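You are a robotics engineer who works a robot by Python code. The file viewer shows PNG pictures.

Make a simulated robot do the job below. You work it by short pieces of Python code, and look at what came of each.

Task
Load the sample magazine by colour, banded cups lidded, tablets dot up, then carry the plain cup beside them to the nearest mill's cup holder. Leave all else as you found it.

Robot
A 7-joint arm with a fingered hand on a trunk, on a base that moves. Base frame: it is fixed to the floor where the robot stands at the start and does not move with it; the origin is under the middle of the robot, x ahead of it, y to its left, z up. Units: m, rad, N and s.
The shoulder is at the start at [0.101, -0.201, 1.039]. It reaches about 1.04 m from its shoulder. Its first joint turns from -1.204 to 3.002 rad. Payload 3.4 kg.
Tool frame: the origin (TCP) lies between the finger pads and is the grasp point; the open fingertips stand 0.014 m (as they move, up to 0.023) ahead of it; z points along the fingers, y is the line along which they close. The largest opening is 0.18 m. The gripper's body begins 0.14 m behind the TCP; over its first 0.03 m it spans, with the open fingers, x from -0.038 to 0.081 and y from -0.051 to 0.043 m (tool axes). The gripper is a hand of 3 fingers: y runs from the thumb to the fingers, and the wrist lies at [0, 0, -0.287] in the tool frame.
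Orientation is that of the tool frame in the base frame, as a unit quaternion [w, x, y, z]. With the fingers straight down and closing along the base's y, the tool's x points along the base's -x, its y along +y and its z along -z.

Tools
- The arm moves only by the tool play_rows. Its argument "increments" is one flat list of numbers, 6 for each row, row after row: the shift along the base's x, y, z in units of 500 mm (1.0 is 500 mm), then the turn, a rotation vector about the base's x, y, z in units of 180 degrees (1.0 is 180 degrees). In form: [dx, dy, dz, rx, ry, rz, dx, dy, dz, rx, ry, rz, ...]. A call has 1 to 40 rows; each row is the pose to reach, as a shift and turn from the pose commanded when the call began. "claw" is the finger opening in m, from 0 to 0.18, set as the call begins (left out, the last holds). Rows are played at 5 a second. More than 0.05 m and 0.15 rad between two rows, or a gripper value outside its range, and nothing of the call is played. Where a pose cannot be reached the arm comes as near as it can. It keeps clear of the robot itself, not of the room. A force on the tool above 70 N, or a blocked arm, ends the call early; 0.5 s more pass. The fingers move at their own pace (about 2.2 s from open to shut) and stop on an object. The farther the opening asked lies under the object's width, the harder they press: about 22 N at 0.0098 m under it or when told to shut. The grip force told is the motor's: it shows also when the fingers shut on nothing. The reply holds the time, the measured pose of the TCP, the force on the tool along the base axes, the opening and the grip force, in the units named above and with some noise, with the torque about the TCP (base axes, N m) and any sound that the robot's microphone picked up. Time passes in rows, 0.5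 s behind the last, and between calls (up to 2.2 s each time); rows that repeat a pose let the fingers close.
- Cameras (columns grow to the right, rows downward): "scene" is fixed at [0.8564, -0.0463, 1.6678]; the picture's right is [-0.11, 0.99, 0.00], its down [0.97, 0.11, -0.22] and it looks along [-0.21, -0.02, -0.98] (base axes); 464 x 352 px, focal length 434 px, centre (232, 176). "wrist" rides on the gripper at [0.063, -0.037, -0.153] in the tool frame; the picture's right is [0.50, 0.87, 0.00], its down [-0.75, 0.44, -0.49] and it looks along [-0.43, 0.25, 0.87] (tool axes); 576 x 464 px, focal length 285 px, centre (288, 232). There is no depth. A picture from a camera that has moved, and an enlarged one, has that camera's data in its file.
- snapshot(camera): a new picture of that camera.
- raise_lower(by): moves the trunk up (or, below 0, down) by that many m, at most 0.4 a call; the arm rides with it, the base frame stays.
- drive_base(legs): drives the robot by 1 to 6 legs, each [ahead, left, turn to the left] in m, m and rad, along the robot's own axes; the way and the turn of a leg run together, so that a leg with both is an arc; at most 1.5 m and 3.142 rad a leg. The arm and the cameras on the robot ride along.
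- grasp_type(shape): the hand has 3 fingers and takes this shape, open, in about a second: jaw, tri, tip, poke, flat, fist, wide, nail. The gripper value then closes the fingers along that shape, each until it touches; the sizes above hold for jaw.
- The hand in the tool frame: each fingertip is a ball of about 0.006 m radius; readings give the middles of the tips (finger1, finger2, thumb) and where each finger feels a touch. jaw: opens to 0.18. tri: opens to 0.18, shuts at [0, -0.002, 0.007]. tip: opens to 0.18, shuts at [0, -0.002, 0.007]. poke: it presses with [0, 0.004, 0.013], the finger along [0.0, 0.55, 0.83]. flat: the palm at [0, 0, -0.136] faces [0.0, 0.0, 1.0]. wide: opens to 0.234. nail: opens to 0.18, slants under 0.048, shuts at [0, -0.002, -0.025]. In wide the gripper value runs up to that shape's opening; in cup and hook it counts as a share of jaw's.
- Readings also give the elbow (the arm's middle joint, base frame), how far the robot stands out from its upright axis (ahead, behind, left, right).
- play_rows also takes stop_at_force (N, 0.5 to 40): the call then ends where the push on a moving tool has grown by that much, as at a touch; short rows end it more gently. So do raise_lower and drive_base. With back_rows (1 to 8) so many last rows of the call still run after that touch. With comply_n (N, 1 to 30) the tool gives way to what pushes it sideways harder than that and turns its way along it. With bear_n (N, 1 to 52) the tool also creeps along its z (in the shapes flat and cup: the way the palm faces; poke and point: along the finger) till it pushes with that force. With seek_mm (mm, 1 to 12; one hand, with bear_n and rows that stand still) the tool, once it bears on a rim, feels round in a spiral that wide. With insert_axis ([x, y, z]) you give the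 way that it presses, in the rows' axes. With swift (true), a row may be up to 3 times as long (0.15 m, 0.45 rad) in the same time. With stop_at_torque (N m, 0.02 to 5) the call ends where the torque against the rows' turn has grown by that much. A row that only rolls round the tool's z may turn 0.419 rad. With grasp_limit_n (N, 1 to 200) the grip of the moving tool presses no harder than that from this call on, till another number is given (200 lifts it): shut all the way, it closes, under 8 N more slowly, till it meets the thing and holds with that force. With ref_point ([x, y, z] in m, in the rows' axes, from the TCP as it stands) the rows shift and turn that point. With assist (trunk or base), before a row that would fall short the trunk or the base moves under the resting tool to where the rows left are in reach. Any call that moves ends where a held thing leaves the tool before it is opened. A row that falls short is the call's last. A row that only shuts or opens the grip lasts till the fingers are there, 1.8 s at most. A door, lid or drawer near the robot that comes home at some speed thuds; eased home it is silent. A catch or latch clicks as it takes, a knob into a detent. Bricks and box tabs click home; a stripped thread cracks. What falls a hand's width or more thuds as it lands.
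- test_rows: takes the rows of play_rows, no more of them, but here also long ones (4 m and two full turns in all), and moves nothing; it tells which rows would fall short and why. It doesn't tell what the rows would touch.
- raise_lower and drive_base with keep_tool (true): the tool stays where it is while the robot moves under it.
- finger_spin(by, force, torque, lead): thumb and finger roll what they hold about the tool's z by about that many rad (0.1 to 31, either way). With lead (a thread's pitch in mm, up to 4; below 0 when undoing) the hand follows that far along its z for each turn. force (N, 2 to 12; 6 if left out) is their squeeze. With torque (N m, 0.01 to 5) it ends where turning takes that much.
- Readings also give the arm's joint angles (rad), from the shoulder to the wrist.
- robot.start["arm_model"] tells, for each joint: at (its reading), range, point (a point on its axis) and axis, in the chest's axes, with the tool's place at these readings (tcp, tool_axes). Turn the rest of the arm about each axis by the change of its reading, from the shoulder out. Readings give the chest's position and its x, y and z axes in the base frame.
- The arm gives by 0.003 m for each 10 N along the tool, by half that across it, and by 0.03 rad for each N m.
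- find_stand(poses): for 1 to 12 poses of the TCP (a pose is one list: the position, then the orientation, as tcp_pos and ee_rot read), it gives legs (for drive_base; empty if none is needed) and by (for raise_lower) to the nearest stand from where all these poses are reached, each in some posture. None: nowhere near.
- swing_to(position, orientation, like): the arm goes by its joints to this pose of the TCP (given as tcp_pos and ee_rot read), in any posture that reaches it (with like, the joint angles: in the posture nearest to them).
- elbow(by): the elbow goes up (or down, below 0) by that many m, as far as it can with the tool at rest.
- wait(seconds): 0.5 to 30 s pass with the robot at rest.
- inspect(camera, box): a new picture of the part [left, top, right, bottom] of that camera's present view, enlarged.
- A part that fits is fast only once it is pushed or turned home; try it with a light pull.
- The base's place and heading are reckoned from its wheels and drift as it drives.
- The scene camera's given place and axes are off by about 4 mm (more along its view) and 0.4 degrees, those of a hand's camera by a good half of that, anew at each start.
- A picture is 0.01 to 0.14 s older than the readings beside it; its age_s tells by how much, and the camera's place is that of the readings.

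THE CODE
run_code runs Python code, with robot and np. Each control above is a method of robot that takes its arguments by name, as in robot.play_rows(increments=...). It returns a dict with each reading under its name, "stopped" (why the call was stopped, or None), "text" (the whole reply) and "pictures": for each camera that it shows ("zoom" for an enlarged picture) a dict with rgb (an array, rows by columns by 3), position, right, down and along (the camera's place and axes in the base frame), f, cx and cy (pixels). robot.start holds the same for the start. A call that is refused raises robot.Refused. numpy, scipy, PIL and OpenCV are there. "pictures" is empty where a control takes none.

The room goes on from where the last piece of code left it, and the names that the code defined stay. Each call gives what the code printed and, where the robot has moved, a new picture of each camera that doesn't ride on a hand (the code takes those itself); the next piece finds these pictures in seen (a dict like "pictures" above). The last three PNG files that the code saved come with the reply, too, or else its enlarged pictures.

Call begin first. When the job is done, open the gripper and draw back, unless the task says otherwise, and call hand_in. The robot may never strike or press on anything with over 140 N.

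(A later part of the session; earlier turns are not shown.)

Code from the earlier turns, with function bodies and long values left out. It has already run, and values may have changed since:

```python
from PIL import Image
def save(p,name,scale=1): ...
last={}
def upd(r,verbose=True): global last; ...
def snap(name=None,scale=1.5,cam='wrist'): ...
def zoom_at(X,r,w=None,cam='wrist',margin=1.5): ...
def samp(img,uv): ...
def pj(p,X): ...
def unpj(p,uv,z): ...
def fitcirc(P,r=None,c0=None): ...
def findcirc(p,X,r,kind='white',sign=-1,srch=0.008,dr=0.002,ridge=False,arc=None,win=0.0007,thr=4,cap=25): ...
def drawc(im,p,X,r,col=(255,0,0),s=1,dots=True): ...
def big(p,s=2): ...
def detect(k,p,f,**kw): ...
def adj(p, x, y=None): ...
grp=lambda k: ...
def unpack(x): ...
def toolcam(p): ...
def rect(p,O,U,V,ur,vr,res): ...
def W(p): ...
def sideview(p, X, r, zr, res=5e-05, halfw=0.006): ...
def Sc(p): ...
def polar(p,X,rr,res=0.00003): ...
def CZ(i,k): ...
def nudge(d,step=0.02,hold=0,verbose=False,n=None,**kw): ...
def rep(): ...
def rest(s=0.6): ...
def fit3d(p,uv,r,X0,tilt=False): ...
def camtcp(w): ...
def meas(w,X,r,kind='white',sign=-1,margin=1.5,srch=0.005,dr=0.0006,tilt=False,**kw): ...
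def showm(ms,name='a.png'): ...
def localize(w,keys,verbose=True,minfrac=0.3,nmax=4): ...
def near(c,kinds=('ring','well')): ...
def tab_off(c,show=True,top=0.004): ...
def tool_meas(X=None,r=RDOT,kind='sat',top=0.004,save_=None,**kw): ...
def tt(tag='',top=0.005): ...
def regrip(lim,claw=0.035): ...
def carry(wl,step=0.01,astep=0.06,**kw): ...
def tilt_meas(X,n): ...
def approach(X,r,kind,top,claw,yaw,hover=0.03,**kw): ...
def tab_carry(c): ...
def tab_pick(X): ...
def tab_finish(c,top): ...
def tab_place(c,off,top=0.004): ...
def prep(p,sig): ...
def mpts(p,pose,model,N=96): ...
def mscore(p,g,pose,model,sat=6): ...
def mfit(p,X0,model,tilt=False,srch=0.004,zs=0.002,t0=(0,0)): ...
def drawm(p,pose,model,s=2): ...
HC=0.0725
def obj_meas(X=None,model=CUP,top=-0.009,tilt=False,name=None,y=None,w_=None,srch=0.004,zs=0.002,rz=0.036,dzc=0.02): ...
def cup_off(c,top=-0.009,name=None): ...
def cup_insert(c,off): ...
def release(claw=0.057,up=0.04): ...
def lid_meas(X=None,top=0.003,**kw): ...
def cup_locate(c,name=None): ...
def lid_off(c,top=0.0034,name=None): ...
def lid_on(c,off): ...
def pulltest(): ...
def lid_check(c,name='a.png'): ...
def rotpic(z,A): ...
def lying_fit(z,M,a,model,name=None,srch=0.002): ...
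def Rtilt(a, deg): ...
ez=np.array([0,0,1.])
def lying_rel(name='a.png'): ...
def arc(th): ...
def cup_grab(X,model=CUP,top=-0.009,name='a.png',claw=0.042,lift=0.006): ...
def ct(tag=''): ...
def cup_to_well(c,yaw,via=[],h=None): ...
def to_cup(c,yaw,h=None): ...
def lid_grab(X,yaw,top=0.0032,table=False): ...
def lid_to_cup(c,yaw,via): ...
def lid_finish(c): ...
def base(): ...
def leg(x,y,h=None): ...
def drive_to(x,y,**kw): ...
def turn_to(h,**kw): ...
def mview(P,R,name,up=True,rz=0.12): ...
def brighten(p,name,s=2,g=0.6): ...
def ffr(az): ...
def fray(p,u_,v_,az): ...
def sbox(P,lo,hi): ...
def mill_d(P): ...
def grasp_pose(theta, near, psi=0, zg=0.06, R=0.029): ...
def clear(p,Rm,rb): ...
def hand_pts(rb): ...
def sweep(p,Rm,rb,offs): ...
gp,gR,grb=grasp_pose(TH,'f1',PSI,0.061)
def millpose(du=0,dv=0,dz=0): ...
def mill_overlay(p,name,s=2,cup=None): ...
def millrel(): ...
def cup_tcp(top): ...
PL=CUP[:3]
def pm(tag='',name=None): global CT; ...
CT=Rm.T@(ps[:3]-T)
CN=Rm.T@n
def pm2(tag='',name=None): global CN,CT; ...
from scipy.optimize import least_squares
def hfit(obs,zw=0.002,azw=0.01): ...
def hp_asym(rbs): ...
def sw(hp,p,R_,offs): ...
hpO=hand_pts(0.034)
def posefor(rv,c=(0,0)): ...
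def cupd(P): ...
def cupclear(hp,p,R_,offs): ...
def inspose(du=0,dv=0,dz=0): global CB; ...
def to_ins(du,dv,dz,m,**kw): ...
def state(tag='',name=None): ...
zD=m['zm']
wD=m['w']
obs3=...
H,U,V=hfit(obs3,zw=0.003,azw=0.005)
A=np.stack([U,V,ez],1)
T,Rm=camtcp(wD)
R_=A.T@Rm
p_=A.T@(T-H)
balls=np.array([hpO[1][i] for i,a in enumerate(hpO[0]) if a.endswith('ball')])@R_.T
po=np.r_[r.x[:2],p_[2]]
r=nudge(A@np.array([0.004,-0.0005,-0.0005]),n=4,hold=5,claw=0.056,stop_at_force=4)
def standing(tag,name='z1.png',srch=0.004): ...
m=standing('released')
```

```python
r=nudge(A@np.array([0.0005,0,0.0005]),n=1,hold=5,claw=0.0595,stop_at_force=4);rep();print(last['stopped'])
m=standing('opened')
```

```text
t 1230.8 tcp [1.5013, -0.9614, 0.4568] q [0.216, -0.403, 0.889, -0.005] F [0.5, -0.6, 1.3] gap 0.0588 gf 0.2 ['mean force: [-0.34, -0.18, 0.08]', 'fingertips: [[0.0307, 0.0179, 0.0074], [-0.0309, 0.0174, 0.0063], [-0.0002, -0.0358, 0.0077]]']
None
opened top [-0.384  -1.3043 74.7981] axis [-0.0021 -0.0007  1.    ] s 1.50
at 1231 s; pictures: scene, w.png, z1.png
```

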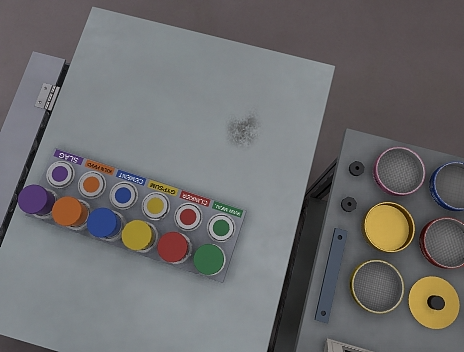

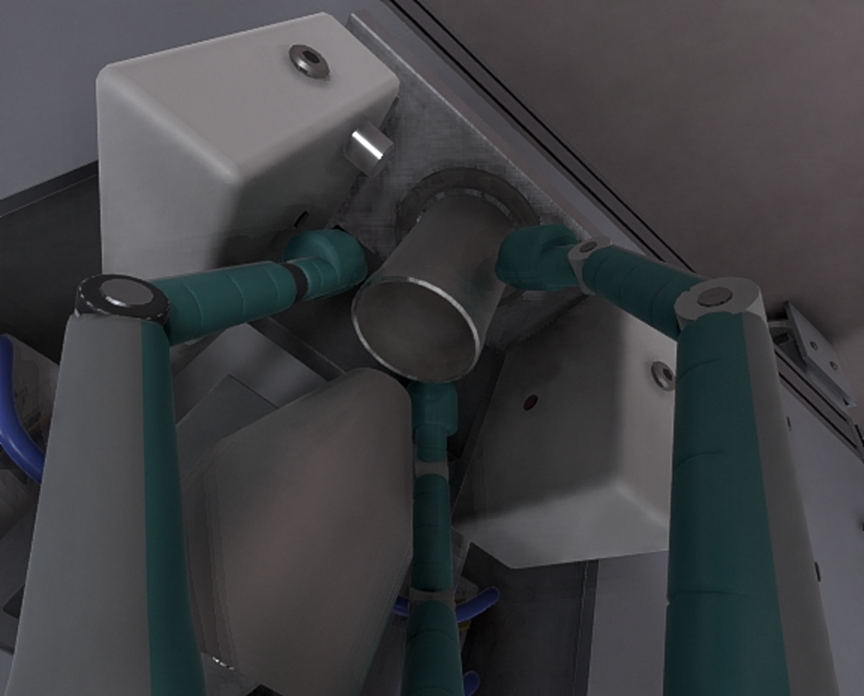

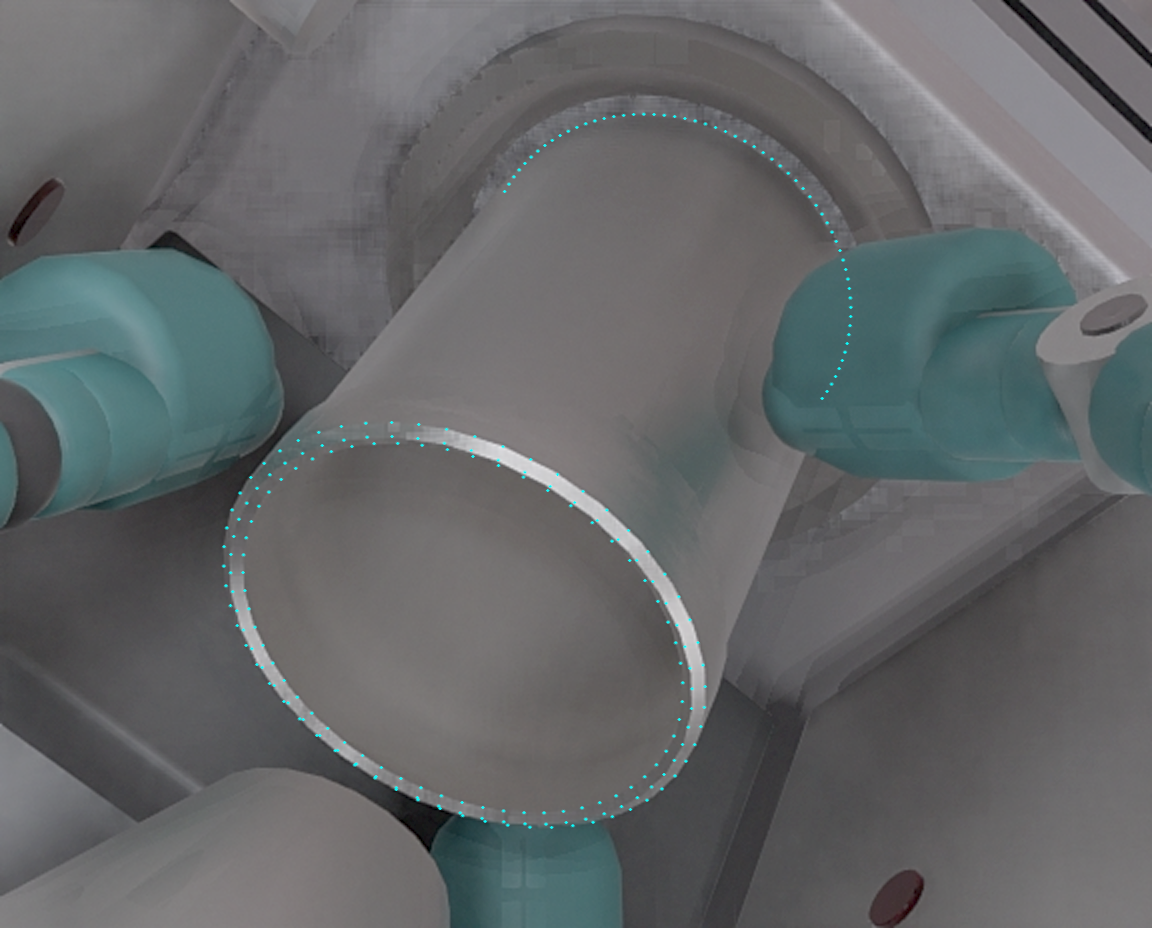

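```python
nudge([0,0,0.015],step=0.002,hold=1,stop_at_force=2.0);rep();print(last['stopped'])
if last['stopped'] is None:
    nudge(A@np.array([-0.003,0,0.005]),step=0.002,hold=3,stop_at_force=2.0);rep();print(last['stopped'])
m=standing('up')
T,Rm=camtcp(m['w']);print((np.array([T+Rm@f for f in np.array(last['fingertips'])])-m['ps'][:3])@A*1000)
```

```text
t 1233.1 tcp [1.5015, -0.9614, 0.4729] q [0.216, -0.403, 0.889, -0.005] F [-0.1, 0.1, -0.8] gap 0.0588 gf 0.1 ['fingertips: [[0.0307, 0.0179, 0.0074], [-0.0309, 0.0174, 0.0063], [-0.0002, -0.0358, 0.0077]]']
None
t 1234.4 tcp [1.499, -0.964, 0.4779] q [0.216, -0.403, 0.889, -0.005] F [0.0, -0.4, 0.7] gap 0.0588 gf 0.0 ['mean force: [0.03, -0.21, 0.02]', 'fingertips: [[0.0307, 0.0179, 0.0074], [-0.0309, 0.0174, 0.0063], [-0.0002, -0.0358, 0.0077]]']
None
up top [-2.037  -1.702  75.2576] axis [ 0.0025 -0.      1.    ] s 1.35
[[-33.0341  15.4369 -11.9547]
 [ 22.7595  24.2796  12.64  ]
 [ -0.2134 -32.6063   9.3347]]
at 1234 s; pictures: scene, w.png, z1.png
```

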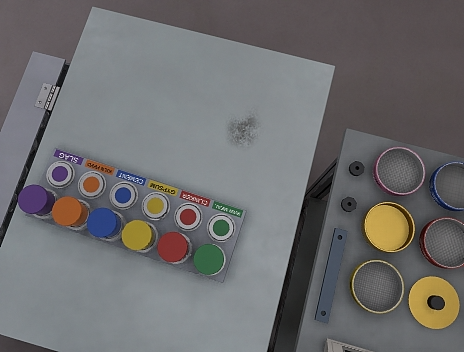

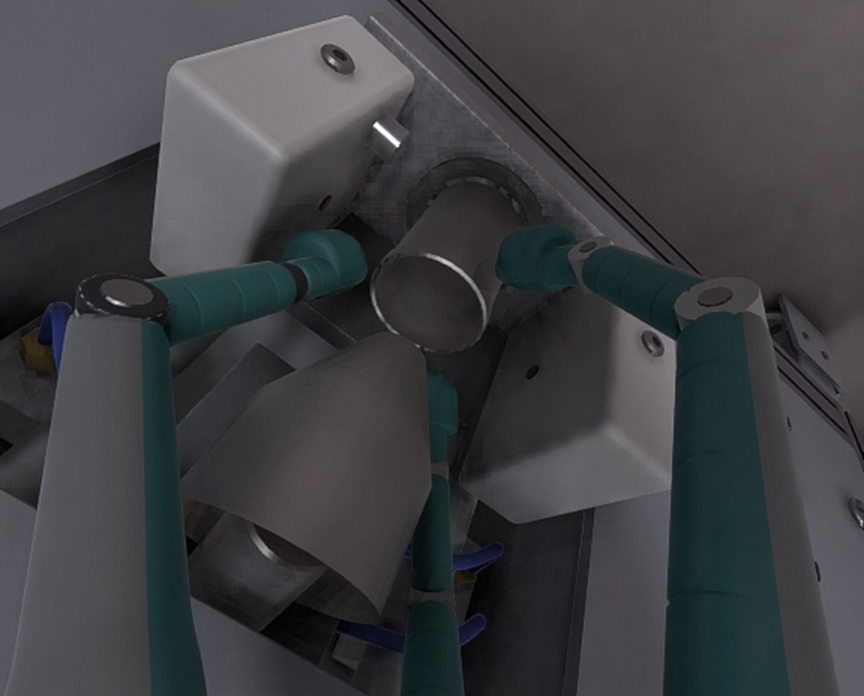

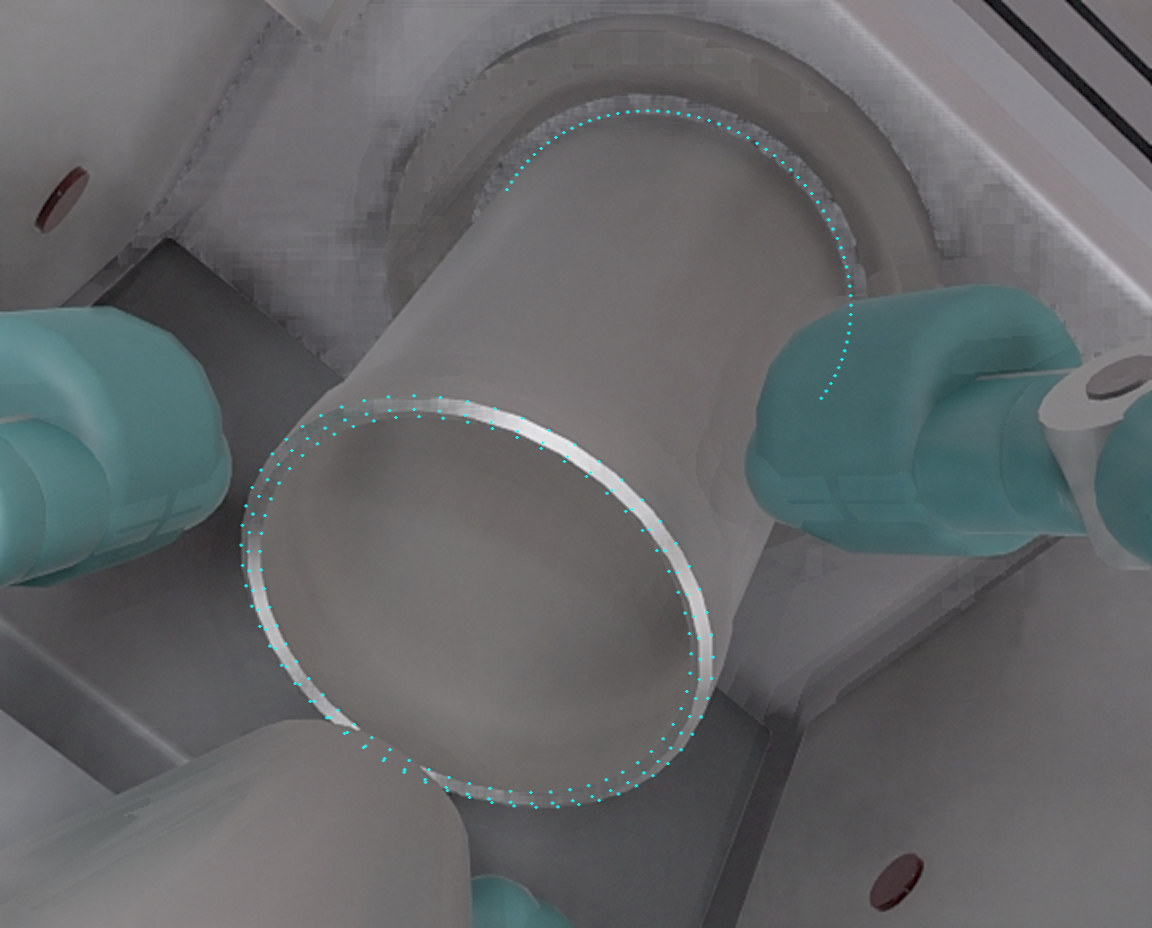

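```python
nudge(A@np.array([-0.02,0,-0.001]),step=0.003,hold=1,stop_at_force=2.0);rep();print(last['stopped'])
if last['stopped'] is None:
    nudge(A@np.array([-0.03,0,0]),step=0.003,hold=1,stop_at_force=2.0);rep();print(last['stopped'])
if last['stopped'] is None:
    nudge(A@np.array([-0.10,0,0]),step=0.005,hold=3,stop_at_force=2.5);rep();print(last['stopped'])
m=standing('out')
```

```text
t 1236.5 tcp [1.4854, -0.9774, 0.4765] q [0.216, -0.403, 0.889, -0.005] F [0.0, -0.3, 0.4] gap 0.0588 gf 0.0 ['fingertips: [[0.0307, 0.0179, 0.0074], [-0.0309, 0.0174, 0.0063], [-0.0002, -0.0358, 0.0077]]']
None
t 1239.0 tcp [1.4631, -0.9984, 0.4761] q [0.216, -0.403, 0.889, -0.005] F [-0.4, 0.2, 0.2] gap 0.0588 gf 0.0 ['fingertips: [[0.0307, 0.0179, 0.0074], [-0.0309, 0.0174, 0.0063], [-0.0002, -0.0358, 0.0077]]']
None
t 1243.7 tcp [1.387, -1.0648, 0.4765] q [0.216, -0.403, 0.889, -0.005] F [-0.5, 0.5, 0.8] gap 0.0588 gf 0.1 ['mean force: [0.3, -0.36, 0.28]', 'fingertips: [[0.0307, 0.0179, 0.0074], [-0.0309, 0.0174, 0.0063], [-0.0002, -0.0358, 0.0077]]']
None
out top [-2.8929  0.2176 74.2379] axis [0.0001 0.0008 1.    ] s 1.16
at 1244 s; pictures: scene, w.png, z1.png
```

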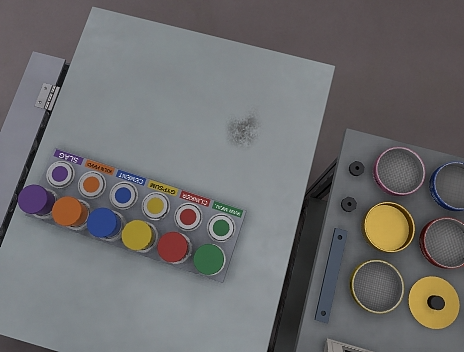

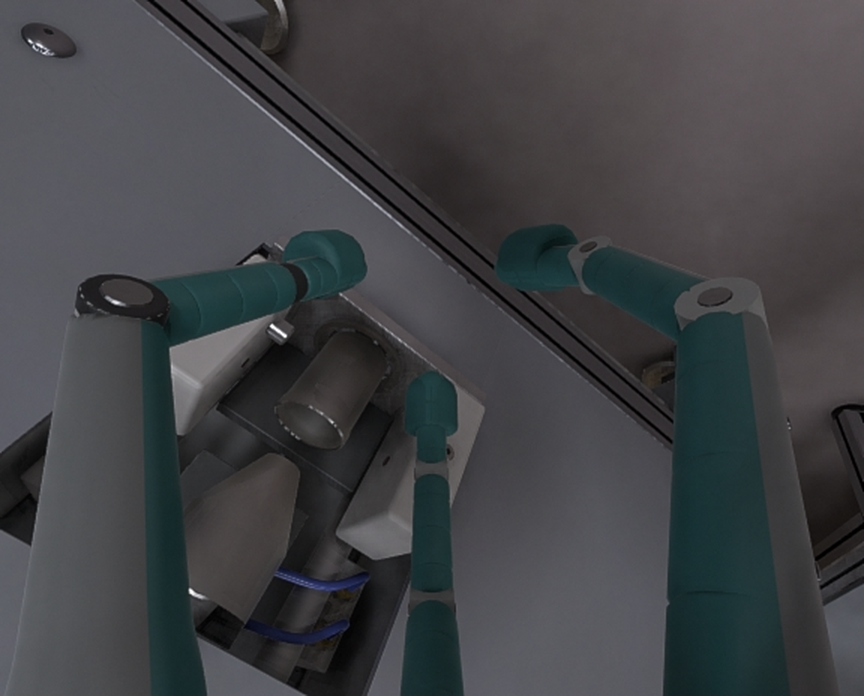

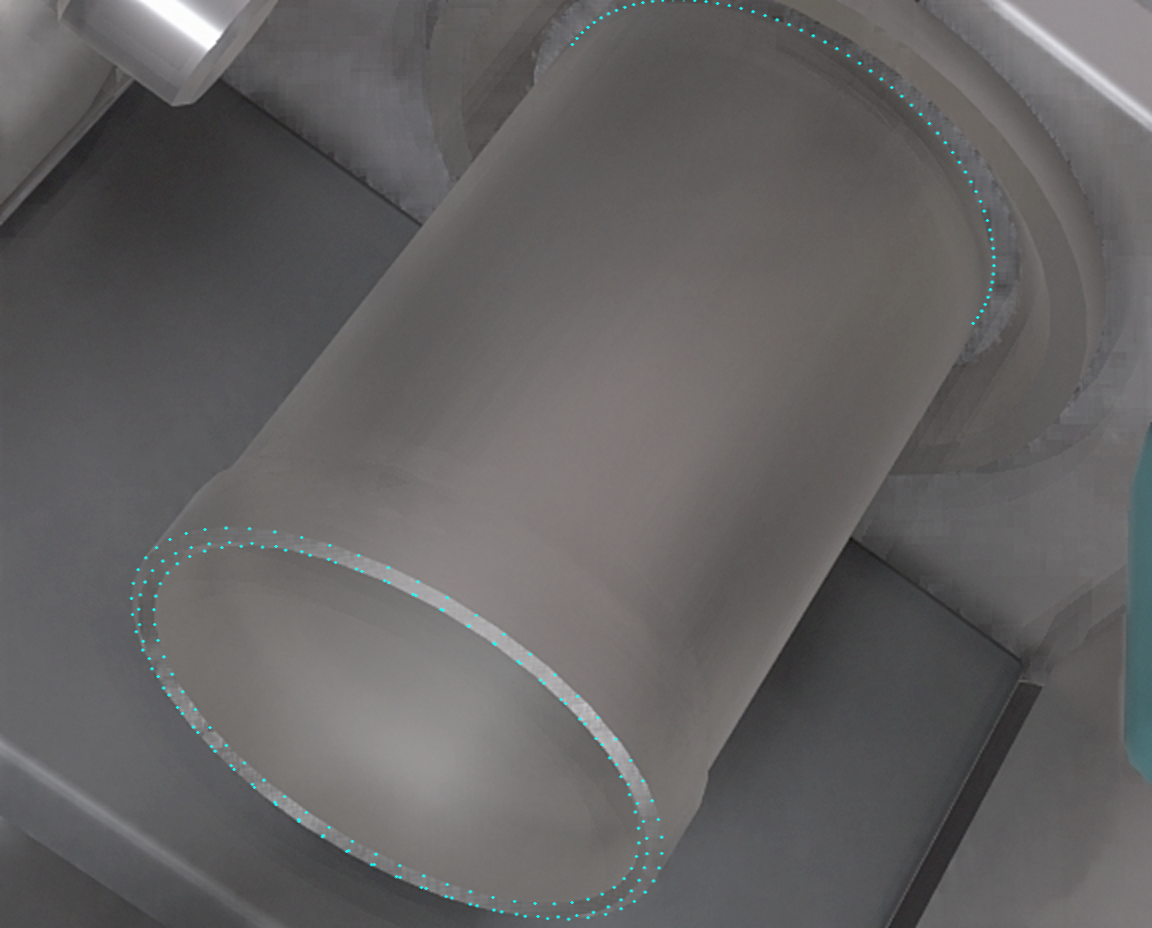

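```python
r=upd(robot.drive_base(legs=[[-0.2,0,0]]),False);print(base(),r['stopped'])
nudge([0,0,0.0],n=1,hold=8,claw=0.16);rest(3);rep()
w_=W(snap());z=W(zoom_at(H+ez*0.05,0.11,w_,margin=1.1))
Image.fromarray((255*(big(z,1.6)/255.)**0.6).astype(np.uint8)).save('z1.png')
s=robot.inspect(camera='scene',box=[5,130,265,300])['pictures']['zoom'];save(s,'s1.png',2)
print(last['text'])
```

```text
[ 0.5905 -1.5661  0.725 ] None
t 1251.3 tcp [1.2434, -1.1969, 0.4761] q [0.216, -0.402, 0.89, -0.005] F [-0.5, -0.7, 0.2] gap 0.1618 gf 0.0 ['mean force: [-0.03, 0.04, 0.04]', 'fingertips: [[0.0742, 0.0429, 0.0077], [-0.0754, 0.0434, 0.0082], [0.0006, -0.0873, 0.007]]']
t: 1251.3
tcp_pos: [1.2434, -1.1969, 0.4761]
ee_rot: [0.216, -0.402, 0.89, -0.005]
force: [-0.5, -0.7, 0.2]
mean force: [-0.03, 0.04, 0.04]
ft_torque: [0.01, 0.01, -0.02]
finger_gap: 0.1618
gripper_force: 0.0
shape: jaw
fingertips: [[0.0742, 0.0429, 0.0077], [-0.0754, 0.0434, 0.0082], [0.0006, -0.0873, 0.007]]
joint angles: [1.089, 0.483, -0.867, 2.004, 0.321, -1.803, -0.787]
elbow: [1.1089, -1.5853, 0.6127]
trunk travel left (down, up): [-0.02, 0.523]
robot x, y, heading: [0.5908, -1.5657, 0.725]
stands out: [0.809, 0.276, 0.257, 0.441]
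chest position: [0.7133, -1.4599, 0.9128]
chest axes: [[0.637, 0.5655, -0.5239], [-0.6623, 0.7492, 0.0034], [0.3944, 0.3448, 0.8518]]
at 1251 s; pictures: scene, z1.png, s1.png
```

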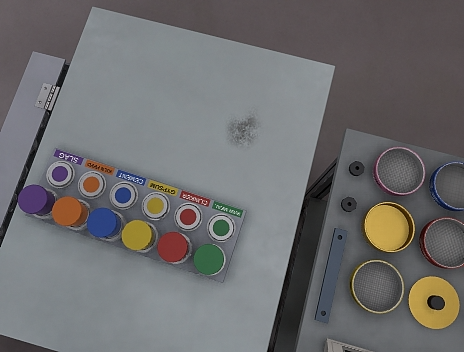

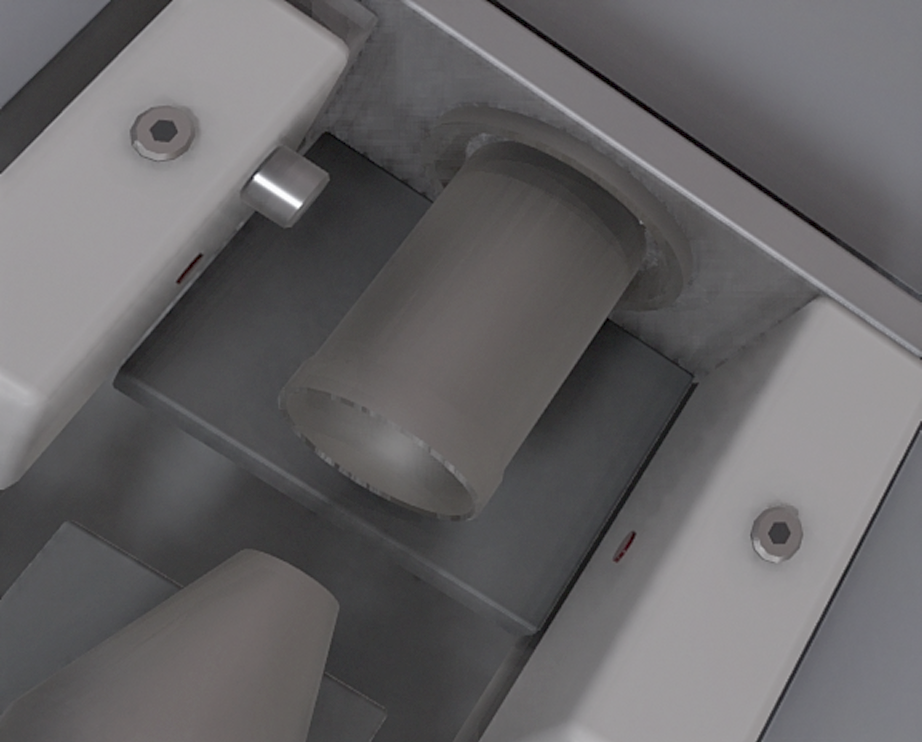

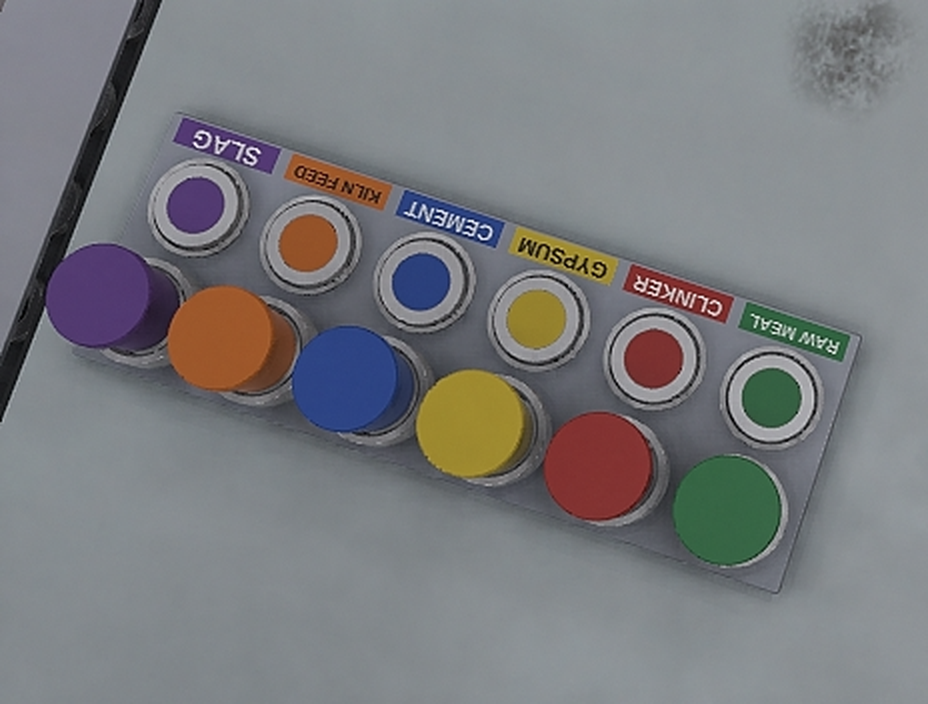

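Request:
hand_in()

```text
Handed in.
```

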